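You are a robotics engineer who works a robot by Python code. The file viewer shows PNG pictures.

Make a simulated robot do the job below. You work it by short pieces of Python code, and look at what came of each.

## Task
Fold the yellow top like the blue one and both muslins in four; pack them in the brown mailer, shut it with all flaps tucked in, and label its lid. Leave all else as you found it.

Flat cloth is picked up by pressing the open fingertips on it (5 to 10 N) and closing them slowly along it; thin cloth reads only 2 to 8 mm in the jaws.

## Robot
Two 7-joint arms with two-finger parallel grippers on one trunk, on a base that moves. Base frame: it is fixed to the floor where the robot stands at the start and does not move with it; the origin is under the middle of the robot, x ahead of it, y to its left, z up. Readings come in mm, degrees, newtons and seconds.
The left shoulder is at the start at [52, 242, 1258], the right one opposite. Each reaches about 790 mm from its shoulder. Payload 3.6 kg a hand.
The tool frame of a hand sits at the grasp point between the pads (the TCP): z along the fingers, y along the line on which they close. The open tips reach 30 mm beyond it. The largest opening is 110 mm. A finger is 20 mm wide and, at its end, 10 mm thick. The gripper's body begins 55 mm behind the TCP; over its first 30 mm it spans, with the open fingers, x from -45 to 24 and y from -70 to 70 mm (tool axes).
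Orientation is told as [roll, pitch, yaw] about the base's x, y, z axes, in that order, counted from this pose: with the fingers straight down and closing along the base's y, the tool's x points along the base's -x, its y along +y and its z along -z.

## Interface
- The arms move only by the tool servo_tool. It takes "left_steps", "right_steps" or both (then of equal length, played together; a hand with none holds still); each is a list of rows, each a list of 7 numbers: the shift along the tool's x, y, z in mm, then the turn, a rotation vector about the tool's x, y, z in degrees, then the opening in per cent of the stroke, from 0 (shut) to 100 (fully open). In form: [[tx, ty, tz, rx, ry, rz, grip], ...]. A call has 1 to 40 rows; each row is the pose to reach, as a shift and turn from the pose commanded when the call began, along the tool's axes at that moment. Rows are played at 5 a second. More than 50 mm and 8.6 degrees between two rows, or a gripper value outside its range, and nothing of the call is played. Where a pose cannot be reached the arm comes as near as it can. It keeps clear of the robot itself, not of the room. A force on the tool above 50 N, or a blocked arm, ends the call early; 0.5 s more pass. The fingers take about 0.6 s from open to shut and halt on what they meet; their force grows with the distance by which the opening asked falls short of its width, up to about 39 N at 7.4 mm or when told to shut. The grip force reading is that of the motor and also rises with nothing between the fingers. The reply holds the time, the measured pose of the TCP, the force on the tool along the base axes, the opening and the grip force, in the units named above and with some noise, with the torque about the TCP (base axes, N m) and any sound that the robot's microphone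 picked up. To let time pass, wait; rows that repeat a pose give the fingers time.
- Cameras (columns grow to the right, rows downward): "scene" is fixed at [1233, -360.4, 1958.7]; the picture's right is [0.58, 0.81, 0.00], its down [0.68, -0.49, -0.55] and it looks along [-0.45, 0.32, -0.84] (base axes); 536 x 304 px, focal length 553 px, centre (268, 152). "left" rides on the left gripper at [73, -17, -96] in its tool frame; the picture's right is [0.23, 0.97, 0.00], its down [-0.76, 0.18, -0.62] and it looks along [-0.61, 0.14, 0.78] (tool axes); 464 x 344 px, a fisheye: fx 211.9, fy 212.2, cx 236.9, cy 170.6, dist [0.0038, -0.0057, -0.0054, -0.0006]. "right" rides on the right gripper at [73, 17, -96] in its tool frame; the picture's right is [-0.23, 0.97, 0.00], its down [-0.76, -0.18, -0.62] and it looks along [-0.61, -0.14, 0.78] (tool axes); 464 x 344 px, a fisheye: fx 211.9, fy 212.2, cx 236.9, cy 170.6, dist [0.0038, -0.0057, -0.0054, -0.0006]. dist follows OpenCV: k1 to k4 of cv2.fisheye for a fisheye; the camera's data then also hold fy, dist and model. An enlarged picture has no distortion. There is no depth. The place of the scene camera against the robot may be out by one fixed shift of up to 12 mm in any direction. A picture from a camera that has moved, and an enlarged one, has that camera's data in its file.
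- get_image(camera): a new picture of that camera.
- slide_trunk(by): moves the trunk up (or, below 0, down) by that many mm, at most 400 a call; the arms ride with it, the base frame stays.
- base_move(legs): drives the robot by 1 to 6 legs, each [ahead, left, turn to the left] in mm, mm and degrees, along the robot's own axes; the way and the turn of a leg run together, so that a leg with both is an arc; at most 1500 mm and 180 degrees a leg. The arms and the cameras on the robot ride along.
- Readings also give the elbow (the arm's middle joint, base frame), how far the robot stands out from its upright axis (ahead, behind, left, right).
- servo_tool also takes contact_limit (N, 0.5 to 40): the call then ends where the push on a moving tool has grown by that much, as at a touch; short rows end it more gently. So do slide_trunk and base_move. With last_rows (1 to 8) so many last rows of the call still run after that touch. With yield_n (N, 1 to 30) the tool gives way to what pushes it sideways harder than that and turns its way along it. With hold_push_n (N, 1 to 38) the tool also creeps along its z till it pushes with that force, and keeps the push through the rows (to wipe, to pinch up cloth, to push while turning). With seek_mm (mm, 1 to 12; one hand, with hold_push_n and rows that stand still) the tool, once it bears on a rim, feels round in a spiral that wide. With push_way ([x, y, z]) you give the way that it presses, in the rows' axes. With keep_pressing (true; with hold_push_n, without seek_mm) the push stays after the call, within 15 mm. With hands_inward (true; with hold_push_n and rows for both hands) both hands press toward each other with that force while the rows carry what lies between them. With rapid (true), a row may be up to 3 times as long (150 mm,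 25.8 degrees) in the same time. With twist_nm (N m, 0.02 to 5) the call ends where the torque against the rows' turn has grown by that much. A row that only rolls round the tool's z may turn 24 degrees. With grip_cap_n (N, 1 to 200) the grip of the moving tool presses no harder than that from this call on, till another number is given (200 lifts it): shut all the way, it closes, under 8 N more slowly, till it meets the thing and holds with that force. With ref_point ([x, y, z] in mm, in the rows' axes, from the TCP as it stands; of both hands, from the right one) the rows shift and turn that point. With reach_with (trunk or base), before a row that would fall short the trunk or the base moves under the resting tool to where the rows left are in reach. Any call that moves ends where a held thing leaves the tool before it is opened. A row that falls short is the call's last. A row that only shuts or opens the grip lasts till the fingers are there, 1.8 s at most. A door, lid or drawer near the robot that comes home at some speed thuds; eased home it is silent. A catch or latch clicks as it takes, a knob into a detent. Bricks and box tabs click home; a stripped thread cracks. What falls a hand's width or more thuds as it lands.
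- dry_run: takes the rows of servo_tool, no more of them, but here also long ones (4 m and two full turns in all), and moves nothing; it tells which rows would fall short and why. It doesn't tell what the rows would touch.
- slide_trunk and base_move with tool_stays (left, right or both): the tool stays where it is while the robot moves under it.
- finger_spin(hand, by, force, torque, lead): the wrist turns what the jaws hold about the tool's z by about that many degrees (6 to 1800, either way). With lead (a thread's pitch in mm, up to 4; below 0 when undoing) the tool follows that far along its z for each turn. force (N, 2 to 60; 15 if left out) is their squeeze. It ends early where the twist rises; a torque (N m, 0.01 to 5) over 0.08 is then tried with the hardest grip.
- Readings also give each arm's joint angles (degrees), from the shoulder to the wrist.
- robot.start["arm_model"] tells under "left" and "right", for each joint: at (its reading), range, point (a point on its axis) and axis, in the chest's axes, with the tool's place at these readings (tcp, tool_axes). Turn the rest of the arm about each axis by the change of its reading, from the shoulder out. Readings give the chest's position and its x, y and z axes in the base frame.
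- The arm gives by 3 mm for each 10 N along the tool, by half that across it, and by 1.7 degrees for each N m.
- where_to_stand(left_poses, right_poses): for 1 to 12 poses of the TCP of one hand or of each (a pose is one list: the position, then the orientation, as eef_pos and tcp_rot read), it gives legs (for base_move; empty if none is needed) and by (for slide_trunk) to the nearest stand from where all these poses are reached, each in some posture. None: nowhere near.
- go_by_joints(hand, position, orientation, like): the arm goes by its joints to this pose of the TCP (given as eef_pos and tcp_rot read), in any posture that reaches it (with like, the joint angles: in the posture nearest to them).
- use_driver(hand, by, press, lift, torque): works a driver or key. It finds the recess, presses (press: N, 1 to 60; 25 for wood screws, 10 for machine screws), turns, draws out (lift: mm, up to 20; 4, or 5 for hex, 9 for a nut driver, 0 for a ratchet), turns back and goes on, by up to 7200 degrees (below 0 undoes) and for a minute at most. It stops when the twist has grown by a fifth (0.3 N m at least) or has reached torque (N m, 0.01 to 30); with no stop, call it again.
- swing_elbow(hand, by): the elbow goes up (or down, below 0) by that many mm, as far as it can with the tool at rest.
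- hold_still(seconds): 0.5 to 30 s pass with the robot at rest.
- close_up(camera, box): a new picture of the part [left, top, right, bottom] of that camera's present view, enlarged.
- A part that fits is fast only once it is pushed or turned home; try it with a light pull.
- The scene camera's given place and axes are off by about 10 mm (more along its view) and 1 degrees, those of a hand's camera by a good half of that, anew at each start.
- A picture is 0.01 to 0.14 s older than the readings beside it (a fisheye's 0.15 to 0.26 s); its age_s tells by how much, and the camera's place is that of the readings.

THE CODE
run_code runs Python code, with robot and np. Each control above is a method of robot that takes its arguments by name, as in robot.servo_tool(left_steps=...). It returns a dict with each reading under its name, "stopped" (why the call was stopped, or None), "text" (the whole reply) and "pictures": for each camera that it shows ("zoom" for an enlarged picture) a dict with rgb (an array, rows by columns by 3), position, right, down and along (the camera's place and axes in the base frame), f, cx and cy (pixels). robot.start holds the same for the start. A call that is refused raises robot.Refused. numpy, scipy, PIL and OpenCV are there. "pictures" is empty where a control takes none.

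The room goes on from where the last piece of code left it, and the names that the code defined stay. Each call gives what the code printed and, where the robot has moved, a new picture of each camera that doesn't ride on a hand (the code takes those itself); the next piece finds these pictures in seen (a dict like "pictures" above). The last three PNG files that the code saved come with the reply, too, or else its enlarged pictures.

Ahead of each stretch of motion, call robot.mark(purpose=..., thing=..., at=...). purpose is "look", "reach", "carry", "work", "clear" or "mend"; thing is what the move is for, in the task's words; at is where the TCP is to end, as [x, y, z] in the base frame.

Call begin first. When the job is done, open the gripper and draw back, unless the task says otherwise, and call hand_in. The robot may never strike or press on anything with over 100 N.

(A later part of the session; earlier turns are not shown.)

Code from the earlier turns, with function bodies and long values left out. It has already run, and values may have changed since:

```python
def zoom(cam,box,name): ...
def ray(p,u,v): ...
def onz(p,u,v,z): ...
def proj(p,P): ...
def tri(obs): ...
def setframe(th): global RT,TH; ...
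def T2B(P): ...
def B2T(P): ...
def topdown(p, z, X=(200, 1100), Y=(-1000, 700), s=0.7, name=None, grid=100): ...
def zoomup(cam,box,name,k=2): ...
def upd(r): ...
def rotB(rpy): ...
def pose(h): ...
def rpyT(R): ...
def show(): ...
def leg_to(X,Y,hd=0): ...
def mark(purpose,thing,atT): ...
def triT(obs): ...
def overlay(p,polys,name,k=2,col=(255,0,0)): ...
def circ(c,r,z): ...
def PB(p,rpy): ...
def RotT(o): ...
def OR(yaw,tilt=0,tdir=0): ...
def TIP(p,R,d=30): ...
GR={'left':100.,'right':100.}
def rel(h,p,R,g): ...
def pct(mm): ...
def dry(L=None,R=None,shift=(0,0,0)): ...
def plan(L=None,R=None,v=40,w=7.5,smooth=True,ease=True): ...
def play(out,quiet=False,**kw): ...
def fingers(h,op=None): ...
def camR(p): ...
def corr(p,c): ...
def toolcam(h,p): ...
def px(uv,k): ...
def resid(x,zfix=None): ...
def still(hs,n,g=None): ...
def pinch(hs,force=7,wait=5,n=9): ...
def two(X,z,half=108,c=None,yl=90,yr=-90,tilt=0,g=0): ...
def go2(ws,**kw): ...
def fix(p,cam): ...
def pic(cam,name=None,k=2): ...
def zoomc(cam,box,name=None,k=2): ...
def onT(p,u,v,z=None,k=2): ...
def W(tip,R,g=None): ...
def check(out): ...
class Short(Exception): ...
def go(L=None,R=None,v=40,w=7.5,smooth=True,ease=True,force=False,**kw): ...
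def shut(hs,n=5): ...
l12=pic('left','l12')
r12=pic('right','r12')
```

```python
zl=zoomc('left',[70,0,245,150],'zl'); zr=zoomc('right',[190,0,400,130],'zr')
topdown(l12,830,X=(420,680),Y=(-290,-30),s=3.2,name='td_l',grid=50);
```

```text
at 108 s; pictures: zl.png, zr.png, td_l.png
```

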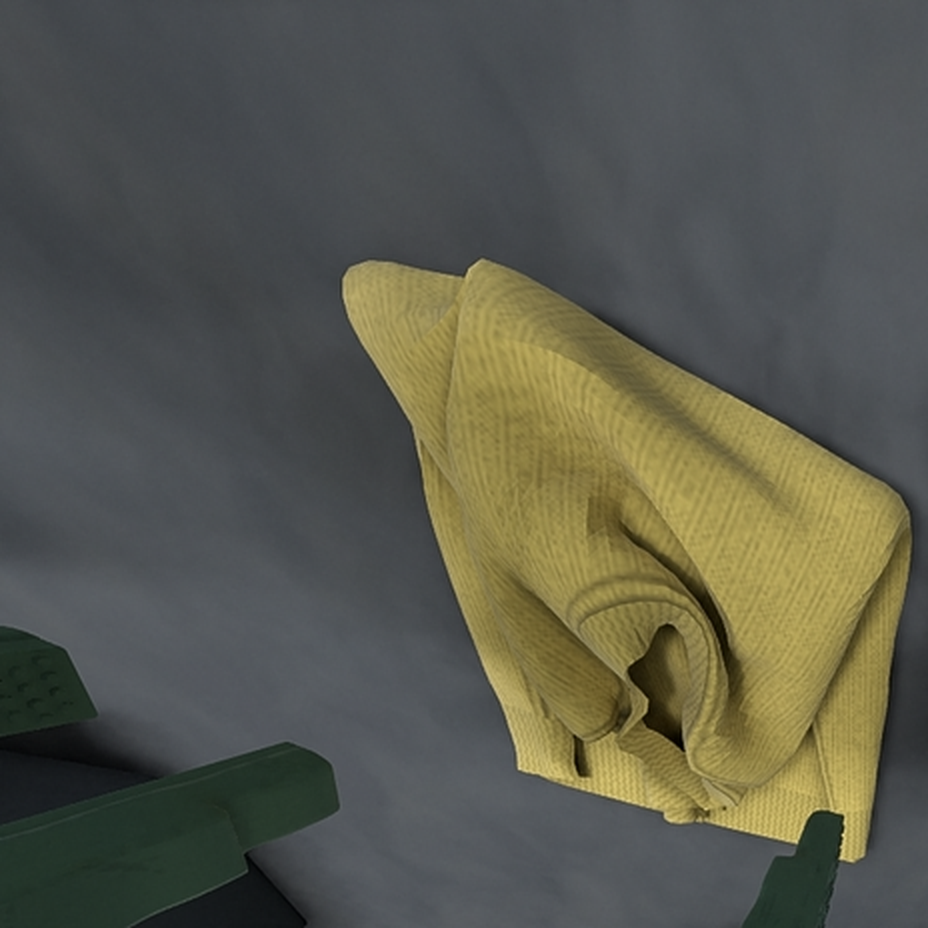

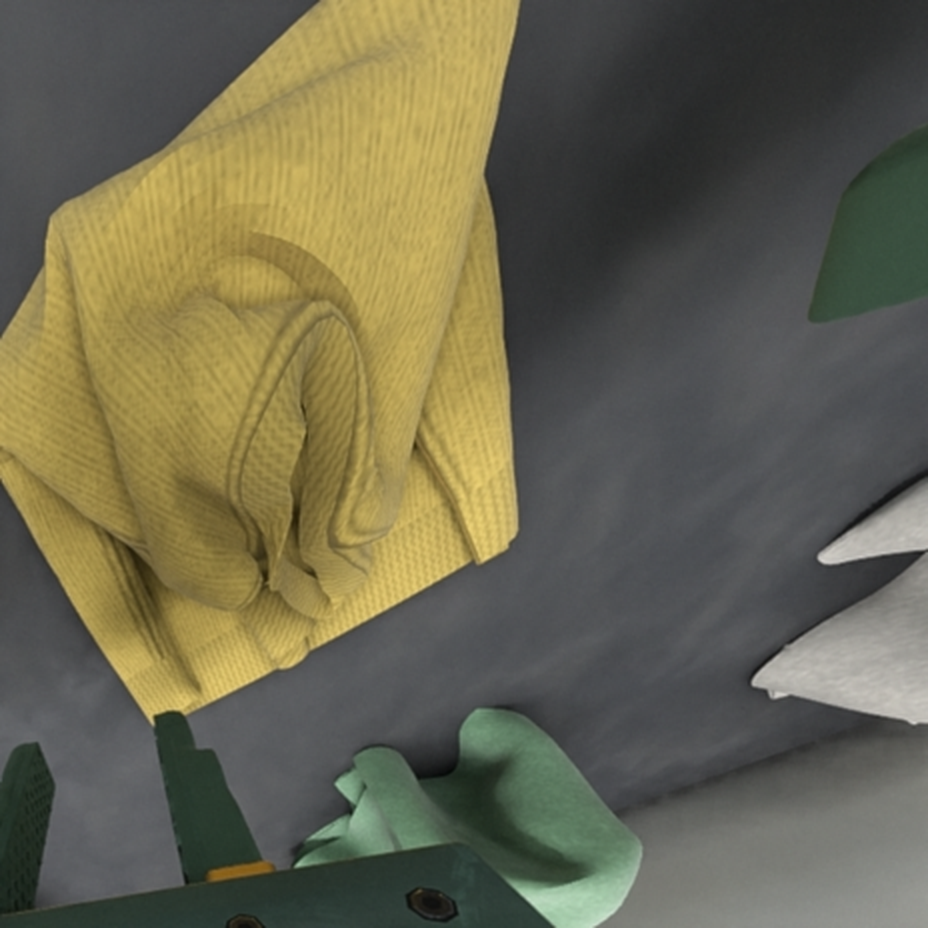

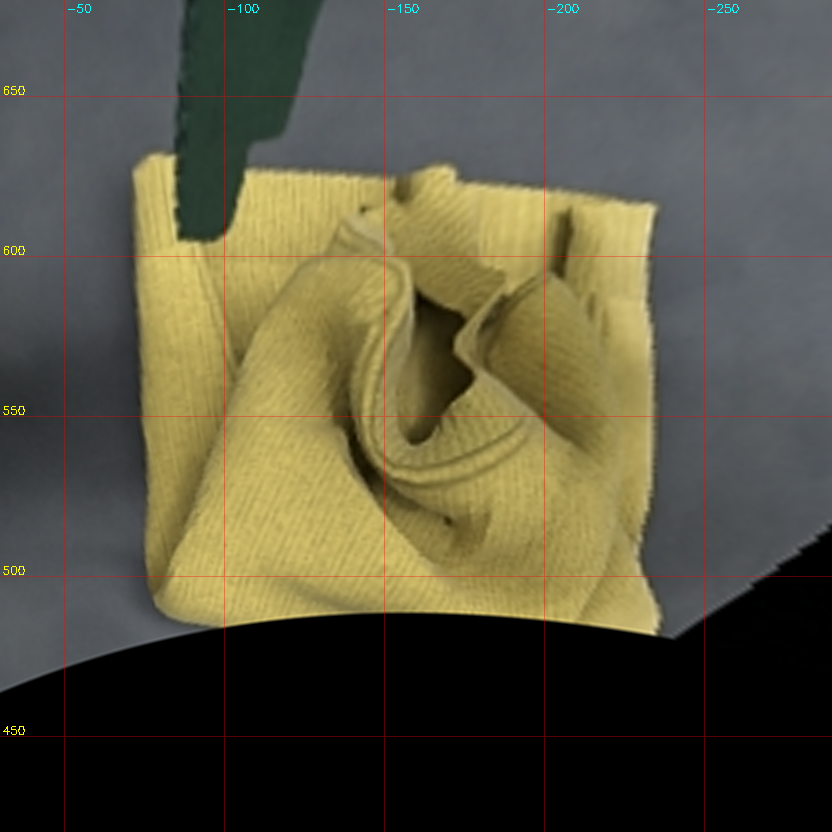

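```python
def T2(*obs):
    X,res=tri([(p,(u+0.5)/k-0.5,(v+0.5)/k-0.5) for p,u,v,k in [(o+(2,))[:4] for o in obs]]); return B2T(X).round(1),res
print('hemL',T2((zl,862,860),(zr,512,543)))
print('hemR',T2((zl,518,770),(zr,155,722)))
print('shL',T2((zl,697,765),(zr,340,545)))
print('shR',T2((zl,622,720),(zr,262,580)))
print('collar low',T2((zl,668,624),(zr,312,330)))
print('flapR',T2((zl,583,776),(zr,200,693)))
print('cuff',T2((zl,683,822),(zr,288,667)))
print('foldR',T2((zl,478,260),(zr,55,212)))
```

```text
hemL (array([642.9, -71.3, 812.2]), array([1.1, 1.1]))
hemR (array([ 627.8, -248.9,  813.1]), array([1.1, 1.1]))
shL (array([ 589.6, -148.2,  843.9]), array([0.9, 0.9]))
shR (array([ 581.6, -177.4,  841.4]), array([4., 4.]))
collar low (array([ 533.2, -147.8,  858.8]), array([2.2, 2.2]))
flapR (array([ 626.3, -219.1,  811.2]), array([2.3, 2.3]))
cuff (array([ 642. , -172.5,  809.7]), array([1.1, 1.1]))
foldR (array([ 471. , -192.9,  837.7]), array([0.3, 0.3]))
at 108 s; pictures: none, as the robot has not moved
```

```python
topdown(r12,825,X=(420,680),Y=(-290,-30),s=3.2,name='td_r',grid=50);topdown(l12,825,X=(420,680),Y=(-290,-30),s=3.2,name='td_l',grid=50);
for t in (20,25):
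    dry([W([578,-105,860],OR(0,t,-90),pct(44)),W([578,-120,826],OR(0,t,-90),pct(44)),W([560,-100,900],OR(0,t,-90),0),W([600,-88,826],OR(0,t,-90),0)],
    [W([572,-222,860],OR(0,t,90),pct(44)),W([572,-208,826],OR(0,t,90),pct(44)),W([555,-220,900],OR(0,t,90),0),W([595,-228,826],OR(0,t,90),0)])
```

```text
every row is in reach
every row is in reach
at 108 s; pictures: scene, td_r.png, td_l.png
```

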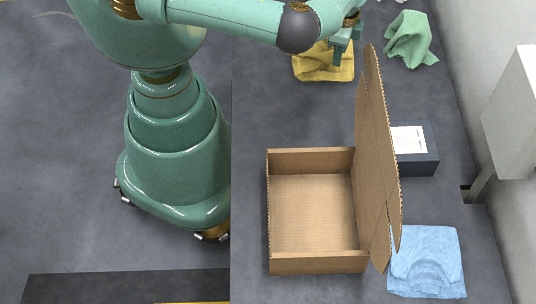

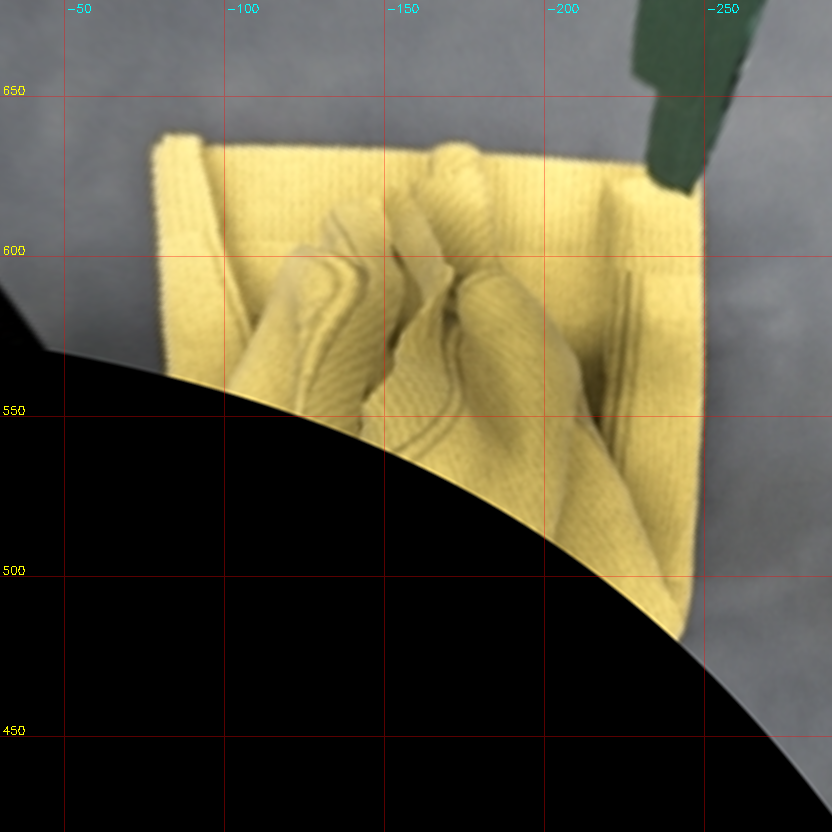

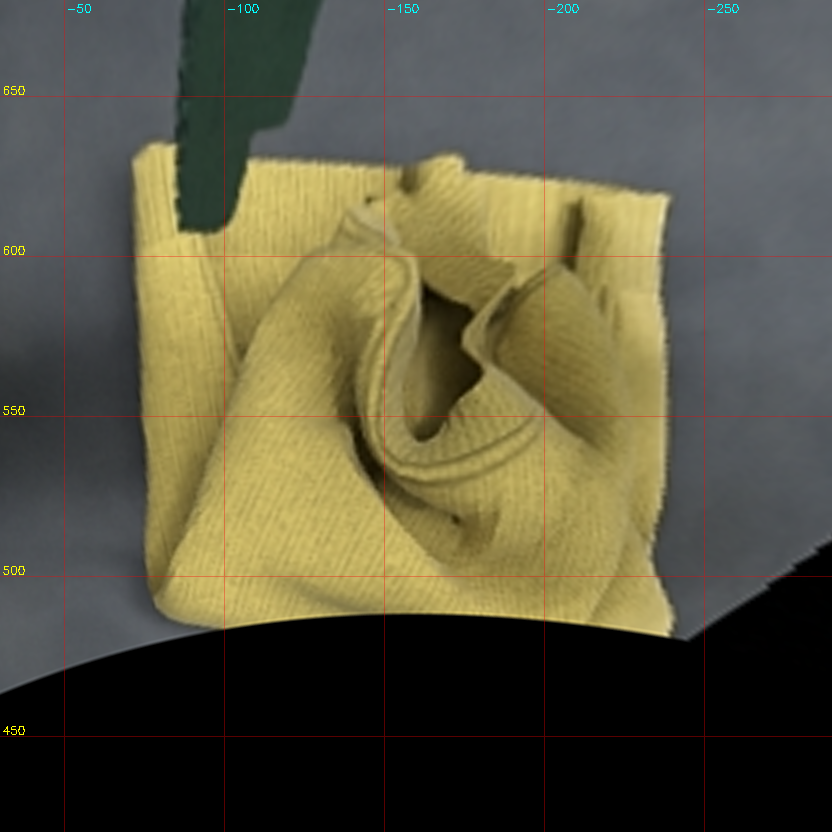

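```python
mark('mend','yellow top',[582,-112,852])
r=go([W([581,-103,870],OR(0,28,-90),pct(42)),W([582,-124,825],OR(0,28,-90),pct(42))],
     [W([574,-221,873],OR(0,28,90),pct(42)),W([573,-199,828],OR(0,28,90),pct(42))],v=[30,14])
l12=pic('left','l12'); r12=pic('right','r12'); zs=zoomc('scene',[270,10,380,100],'zs')
```

```text
left [ 581.9 -109.7  851.2] [-28.4   0.2   0.1] F [ 0.2 -0.3 -0.3] open 41.2 gf 0.0
right [ 572.7 -212.1  855. ] [27.9  0.   0. ] F [-0.9  0.4  0.2] open 42.3 gf 0.1
base [  96. -151.] 0.4 chest [ 130. -149. 1260.] stop None t 110.1
at 110 s; pictures: scene, l12.png, r12.png, zs.png
```

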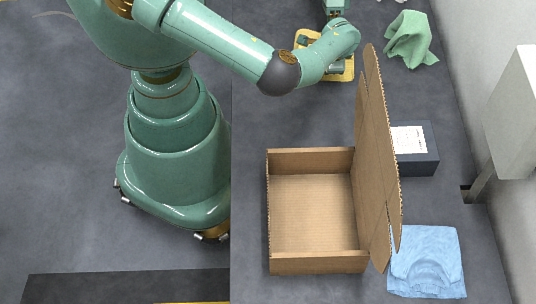

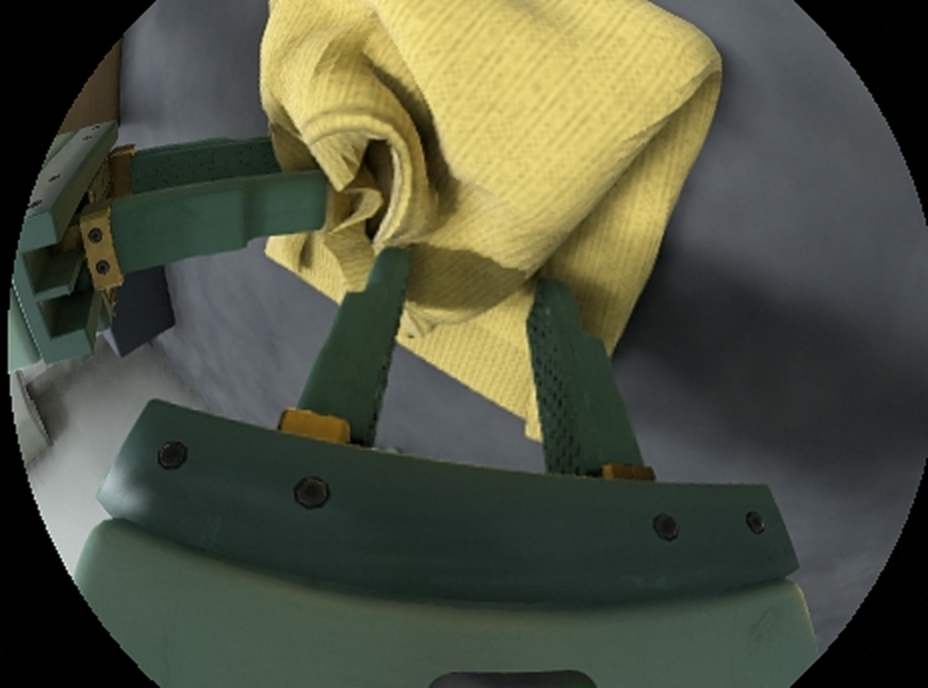

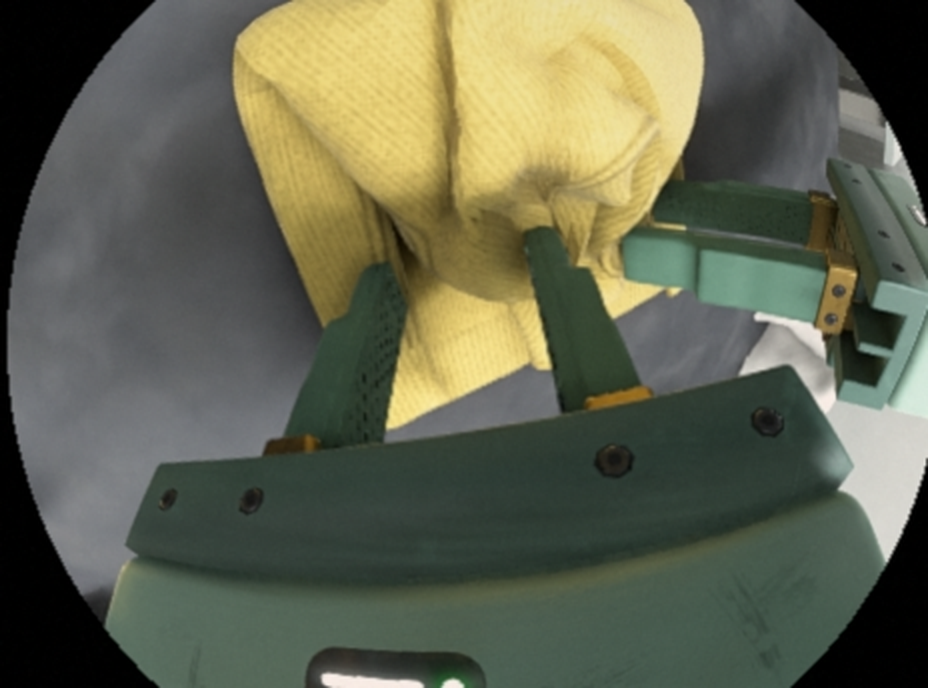

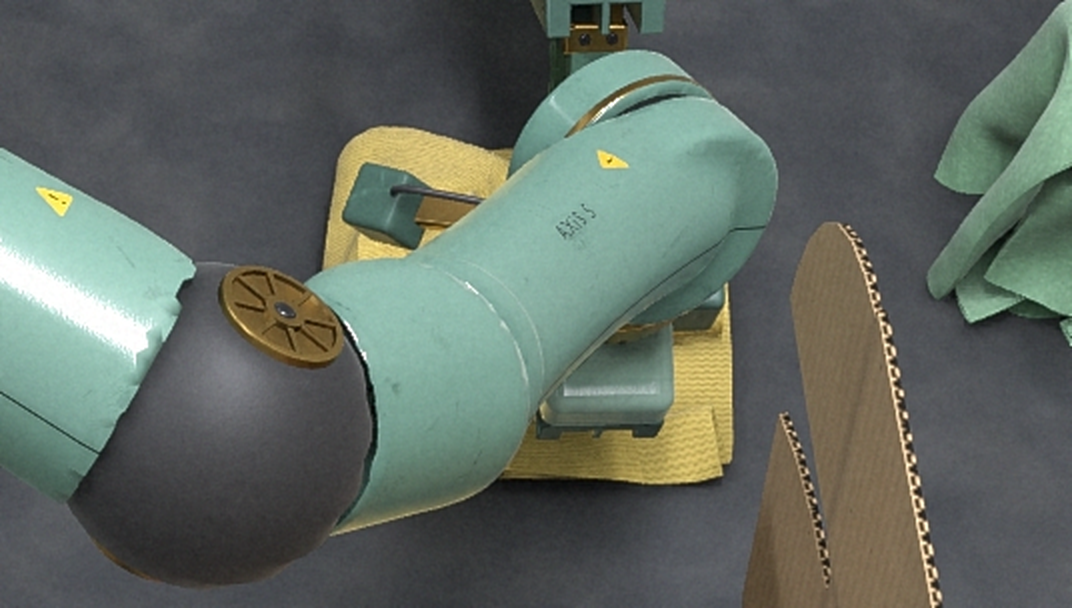

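```python
gs=np.linspace(pct(42),0,7)[1:]
rows=[[0,0,4*min(1,(i+1)/4),0,0,0,float(g)] for i,g in enumerate(gs)]
r=upd(robot.servo_tool(left_steps=rows,right_steps=rows)); GR['left']=GR['right']=0.; show()
l12=pic('left','l12'); r12=pic('right','r12')
```

```text
left [ 582.  -112.   846.9] [-28.4   0.5  -0.1] F [ 0.2 -0.3 -0.2] open 3.1 gf 38.8
right [ 572.7 -211.2  851.3] [27.9  0.1  0. ] F [-0.8  0.1  0.4] open 3.1 gf 37.4
base [  96. -151.] 0.4 chest [ 130. -149. 1260.] stop None t 112.2
at 112 s; pictures: scene, l12.png, r12.png
```

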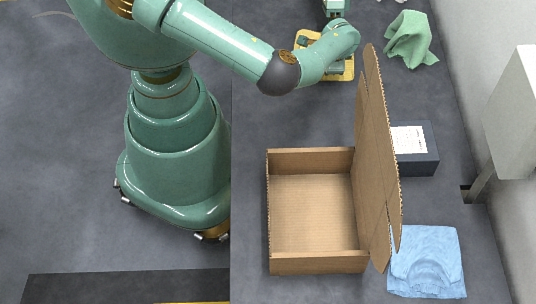

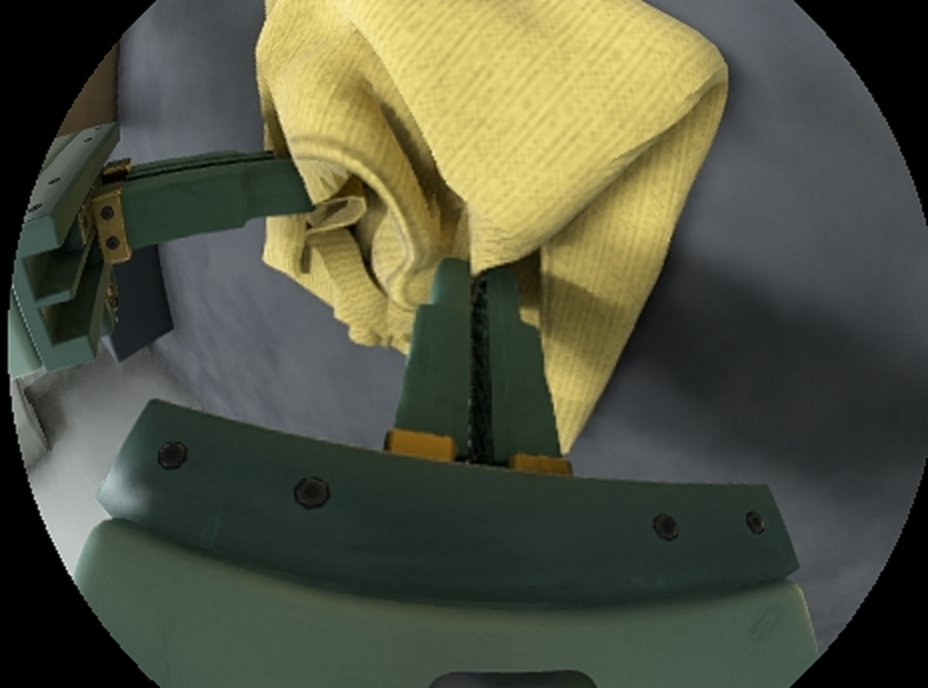

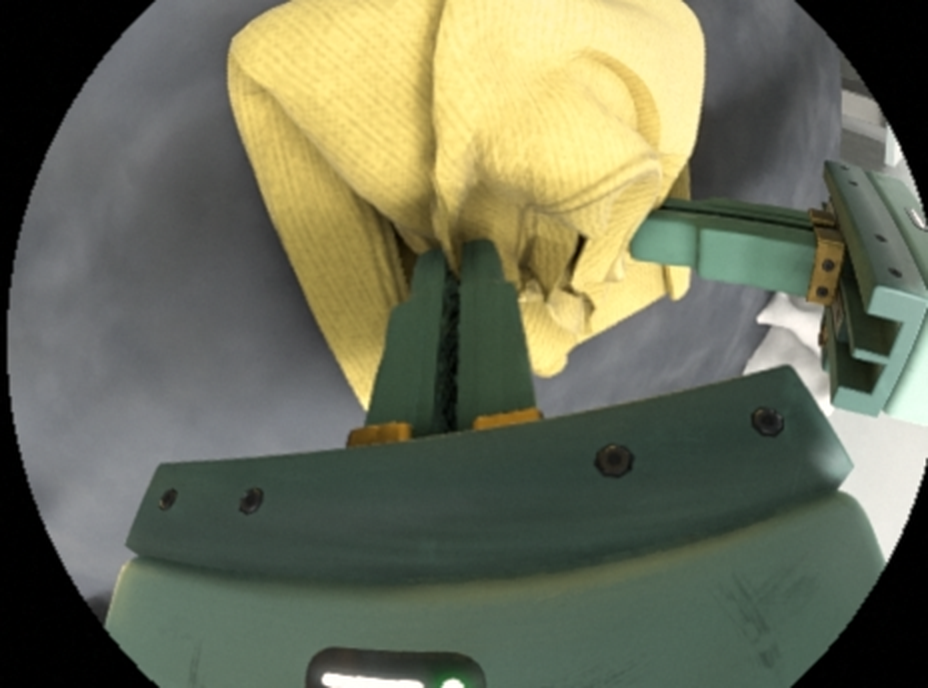

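```python
mark('mend','yellow top',[570,-88,895])
r=go([W([578,-116,850],OR(0,30,-90),0),W([570,-104,872],OR(0,34,-90),0)],
     [W([570,-205,853],OR(0,30,90),0),W([563,-214,876],OR(0,34,90),0)],v=12,w=4)
l12=pic('left','l12'); r12=pic('right','r12'); zs=zoomc('scene',[270,10,380,100],'zs')
```

```text
left [569.2 -87.4 897.5] [-34.   -0.3   0.1] F [ 0.3 -1.1 -0.3] open 3.1 gf 39.2
right [ 562.7 -230.1  901.3] [33.9 -0.2 -0. ] F [-0.6  1.1  0.3] open 3.1 gf 37.2
base [  96. -151.] 0.4 chest [ 130. -149. 1260.] stop None t 114.3
at 115 s; pictures: scene, l12.png, r12.png, zs.png
```

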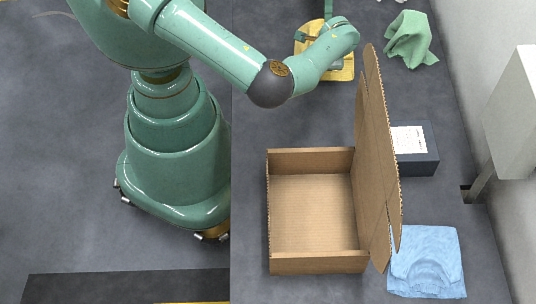

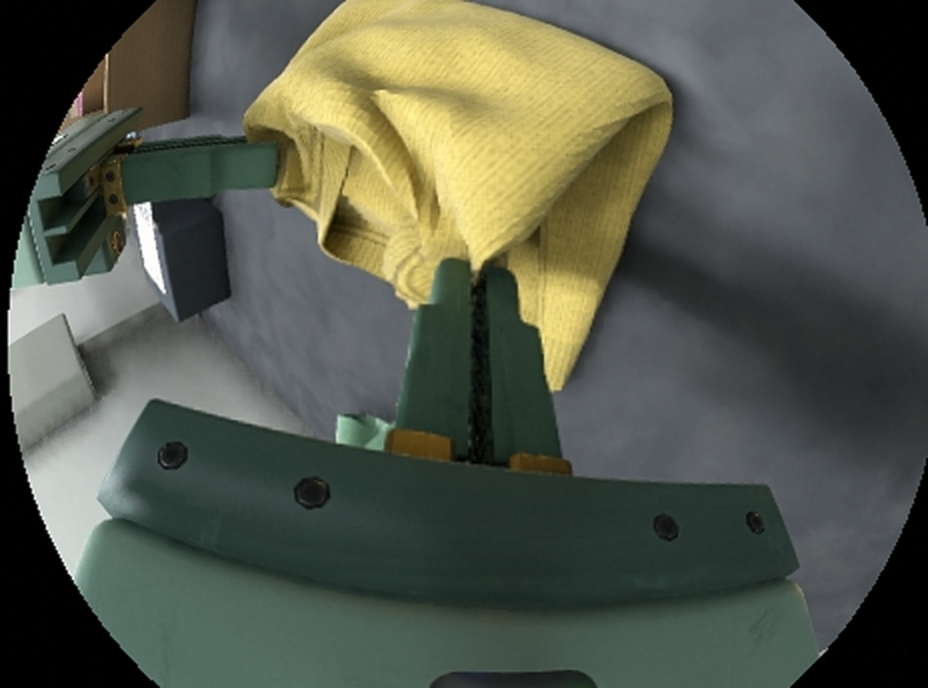

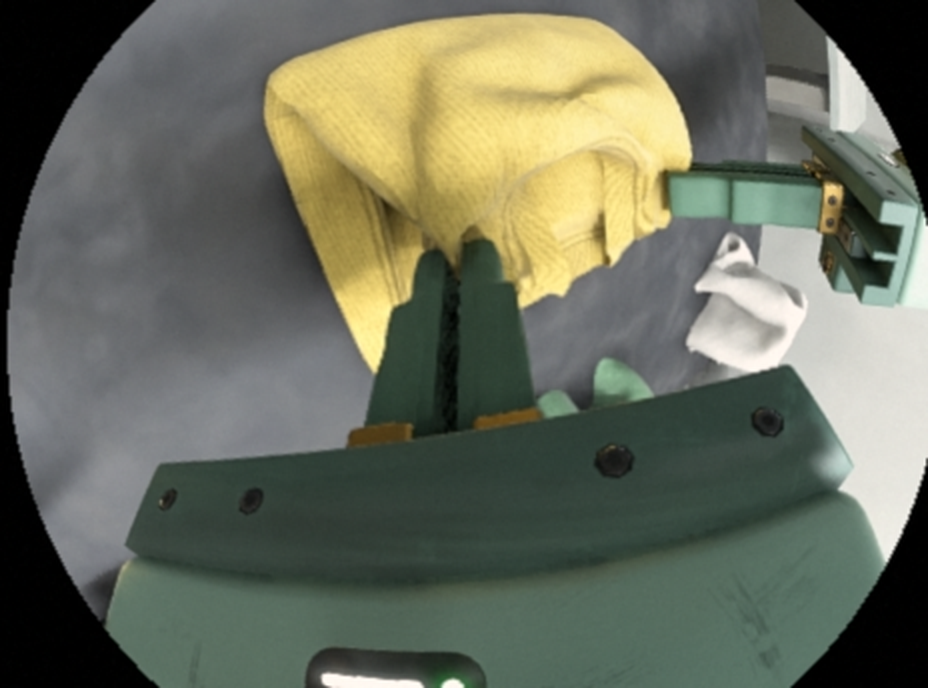

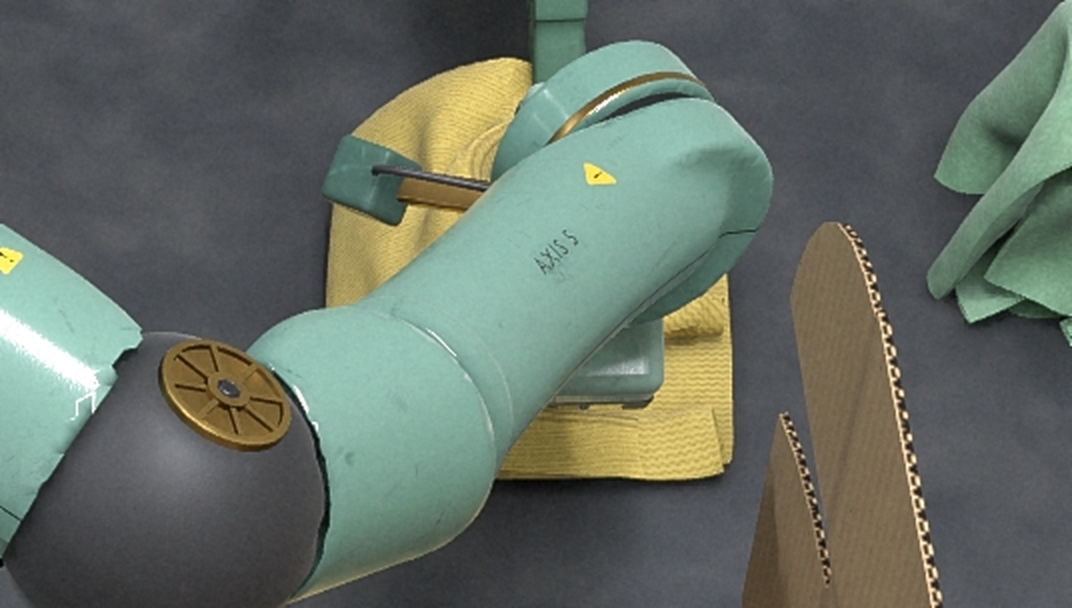

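```python
mark('mend','yellow top',[604,-82,852])
r=go([W([594,-100,855],OR(0,38,-90),0),W([606,-101,828],OR(0,40,-90),0)],
     [W([586,-220,858],OR(0,38,90),0),W([597,-221,832],OR(0,40,90),0)],v=12,w=4)
r=go([W([606,-100,830],OR(0,40,-90),pct(22))],[W([597,-222,834],OR(0,40,90),pct(22))],ease=False)
mark('clear','yellow top',[560,-30,930])
r=go([W([606,-72,858],OR(0,36,-90),pct(26)),([560,-35,930],OR(0,10,-90),pct(40))],
     [W([597,-250,862],OR(0,36,90),pct(26)),([550,-290,930],OR(0,10,90),pct(40))],v=[18,30])
l12=pic('left','l12'); r12=pic('right','r12'); zs=zoomc('scene',[270,10,380,100],'zs')
```

```text
left [606.3 -81.5 851.6] [-39.7   0.1  -0.1] F [-0.4 -1.9 -0.1] open 3.1 gf 38.8
right [ 597.3 -240.1  854.2] [40.3  0.3 -0.2] F [-1.   2.2  0.2] open 3.1 gf 37.6
base [  96. -151.] 0.4 chest [ 130. -149. 1260.] stop None t 117.0
left [606.  -80.  853.1] [-40.2   0.2  -0.1] F [ 0.1 -0.5 -0.3] open 22.1 gf 0.0
right [ 596.8 -241.5  857.3] [39.8 -0.1  0.3] F [-0.4  0.1  0.4] open 22.1 gf 0.0
base [  96. -151.] 0.4 chest [ 130. -149. 1260.] stop None t 118.4
left [560.2 -35.8 929.8] [-9.7 -0.1  0.4] F [ 0.  -0.2 -0.2] open 40.9 gf 0.1
right [ 550.2 -289.8  930.1] [10.1  0.  -0.1] F [-0.2 -0.   0.1] open 41.2 gf 0.0
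base [  96. -151.] 0.4 chest [ 130. -149. 1260.] stop None t 120.5
at 121 s; pictures: scene, l12.png, r12.png, zs.png
```

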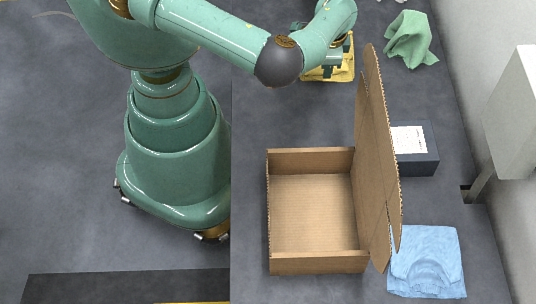

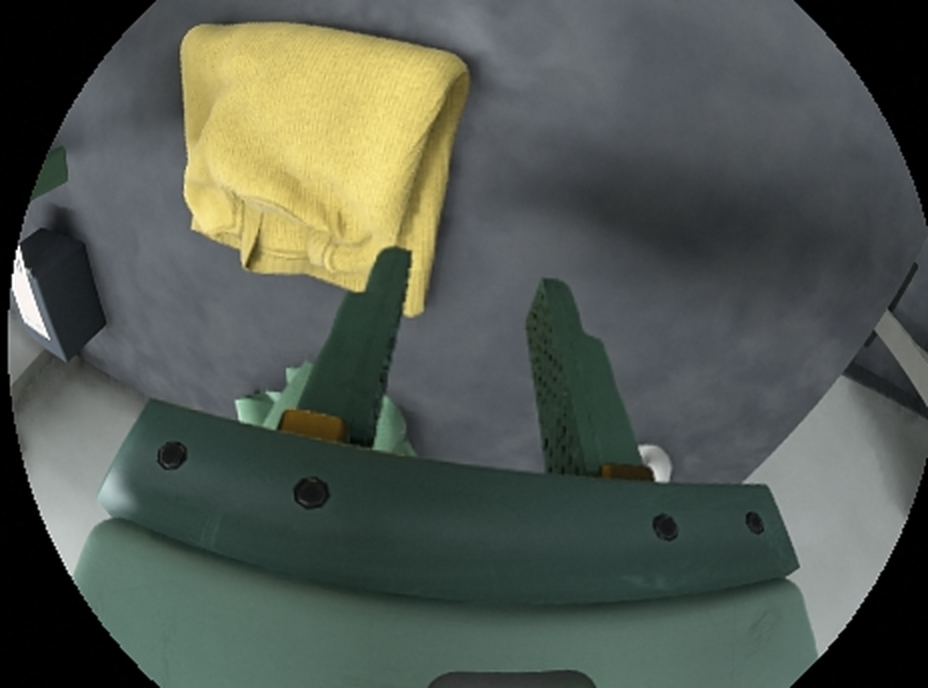

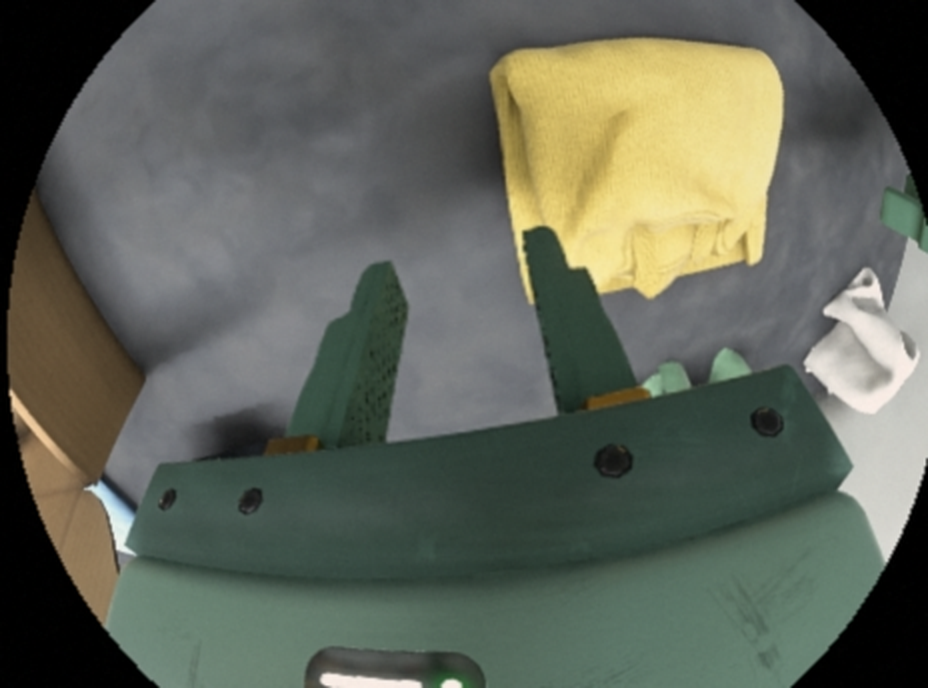

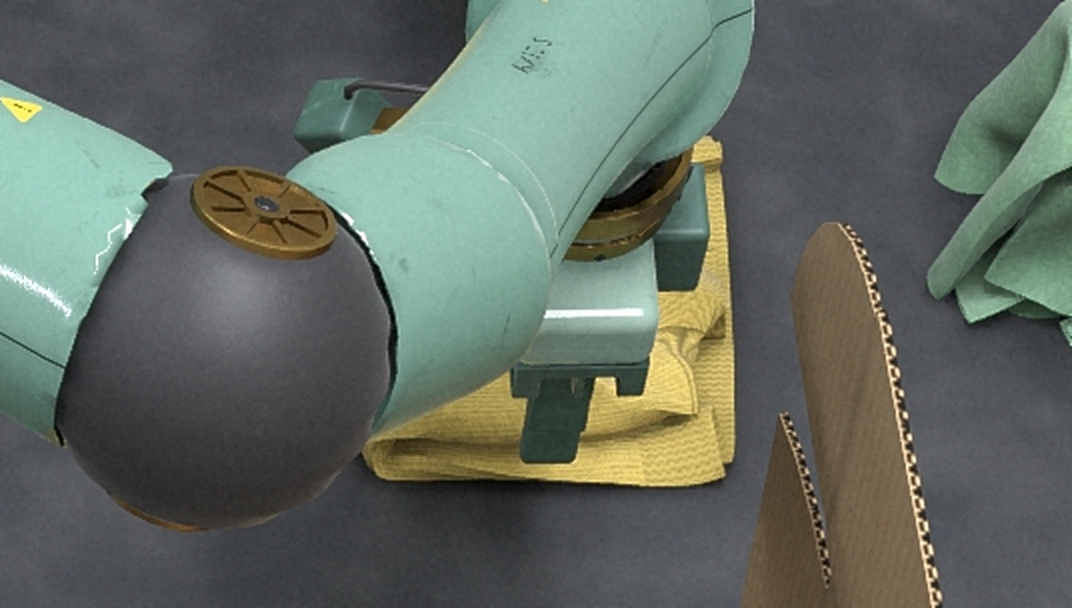

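```python
zl=zoomc('left',[80,0,245,165],'zl'); zr=zoomc('right',[235,5,400,160],'zr')
topdown(zl,815,X=(420,680),Y=(-290,-30),s=3.2,name='td_l',grid=50);
```

```text
at 121 s; pictures: zl.png, zr.png, td_l.png
```

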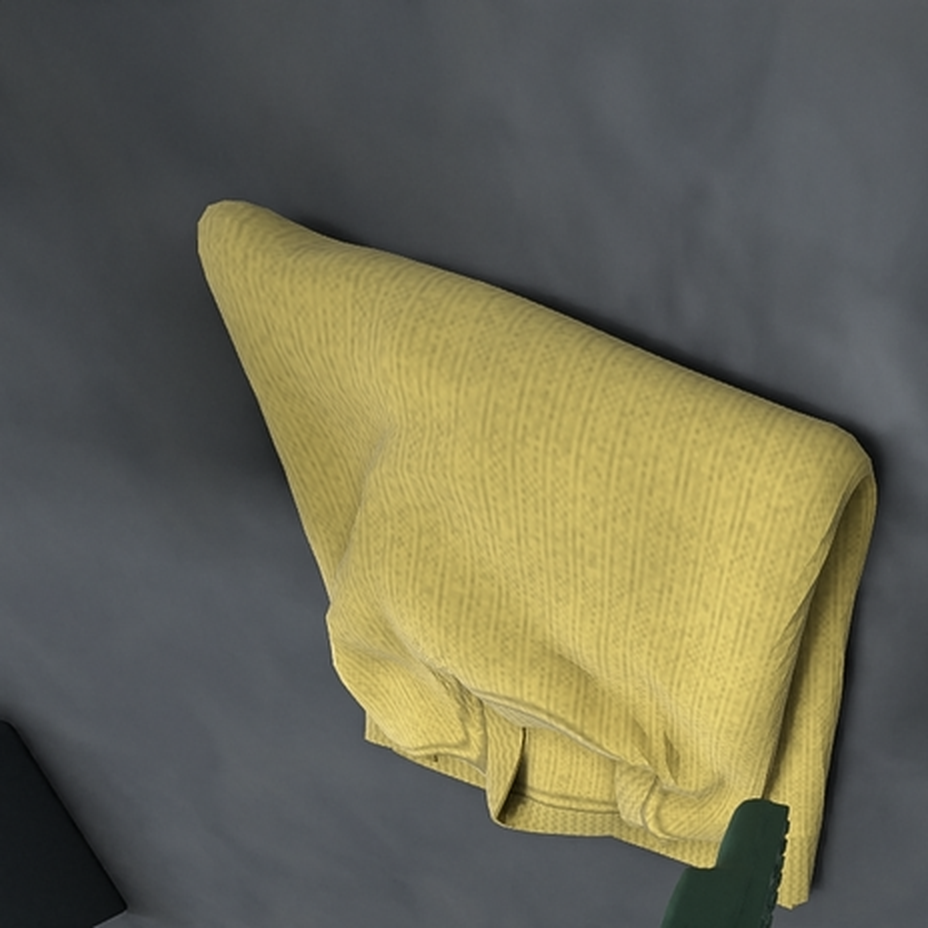

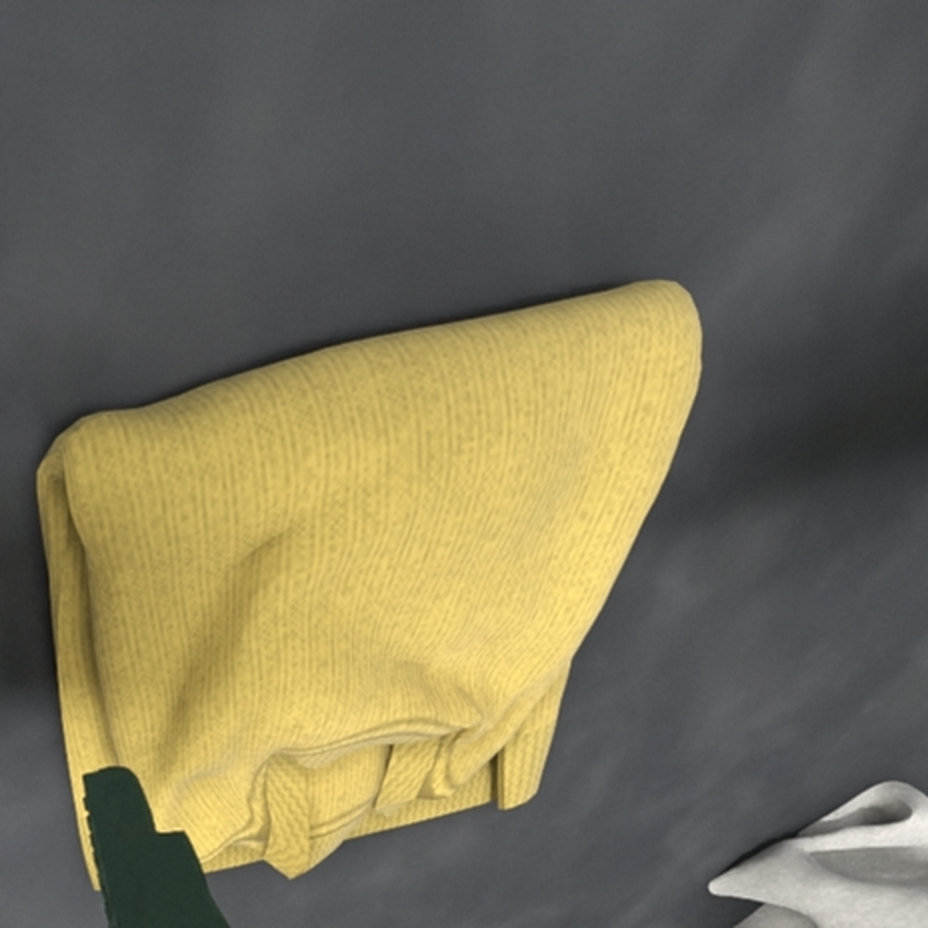

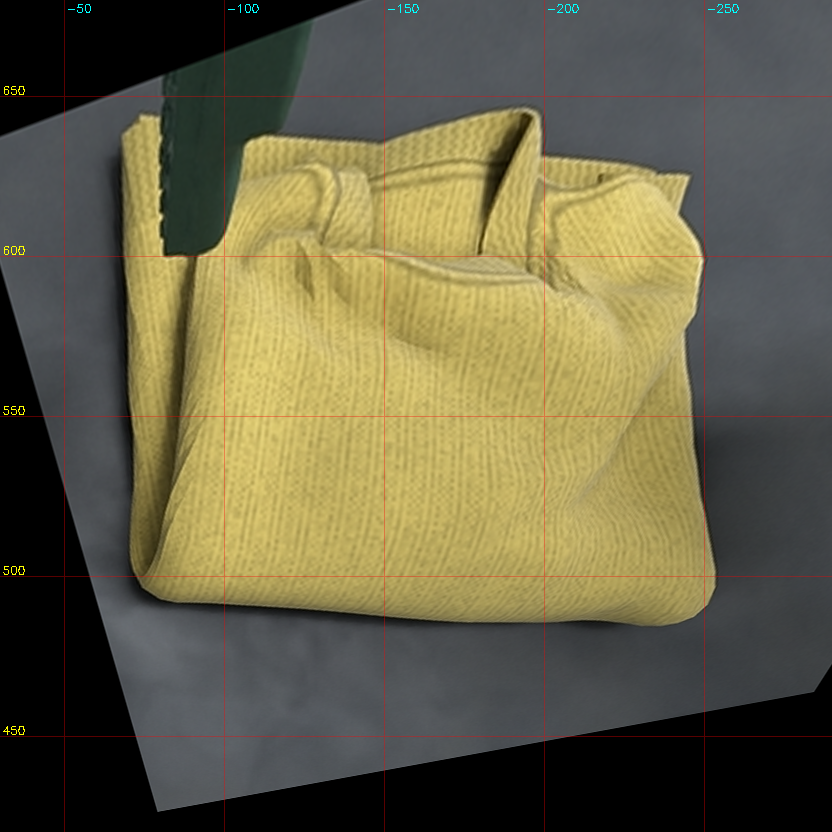

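```python
zb1=zoomc('scene',[255,135,400,285],'zb1'); zb2=zoomc('scene',[335,35,415,170],'zb2'); zb3=zoomc('scene',[335,180,425,285],'zb3')
```

```text
at 121 s; pictures: zb1.png, zb2.png, zb3.png
```

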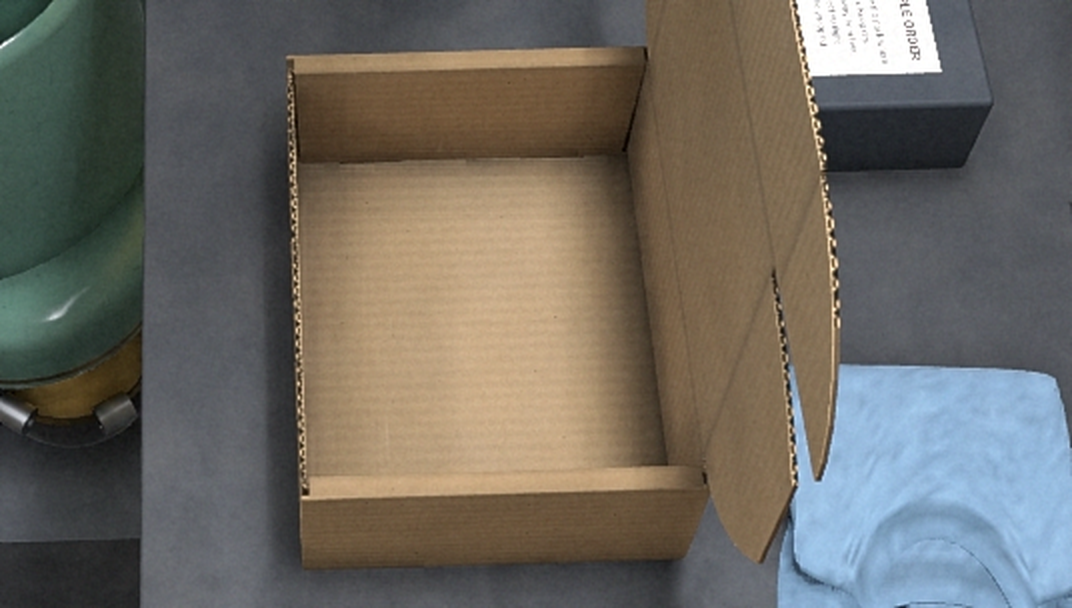

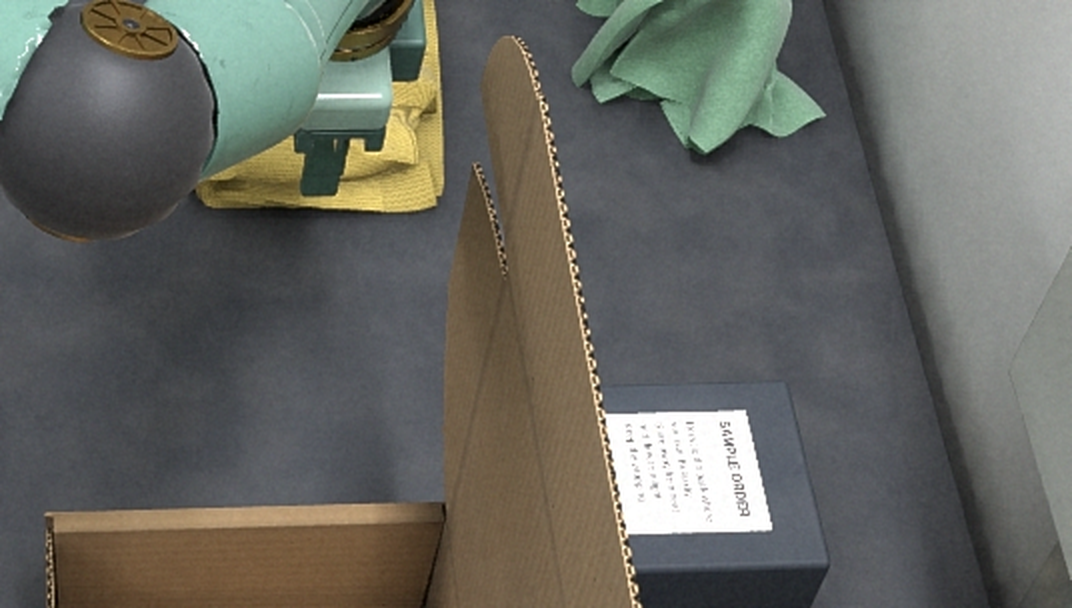

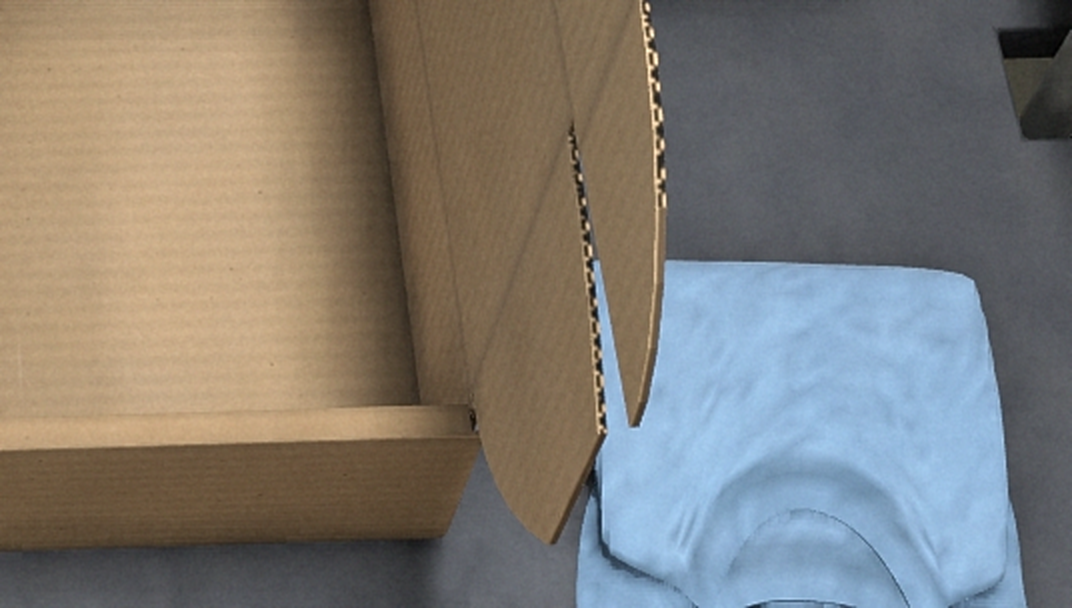

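```python
zb4=zoomc('scene',[255,140,310,185],'zb4'); zb5=zoomc('scene',[255,238,310,283],'zb5'); zb6=zoomc('right',[0,90,130,290],'zb6')
```

```text
at 121 s; pictures: zb4.png, zb5.png, zb6.png
```

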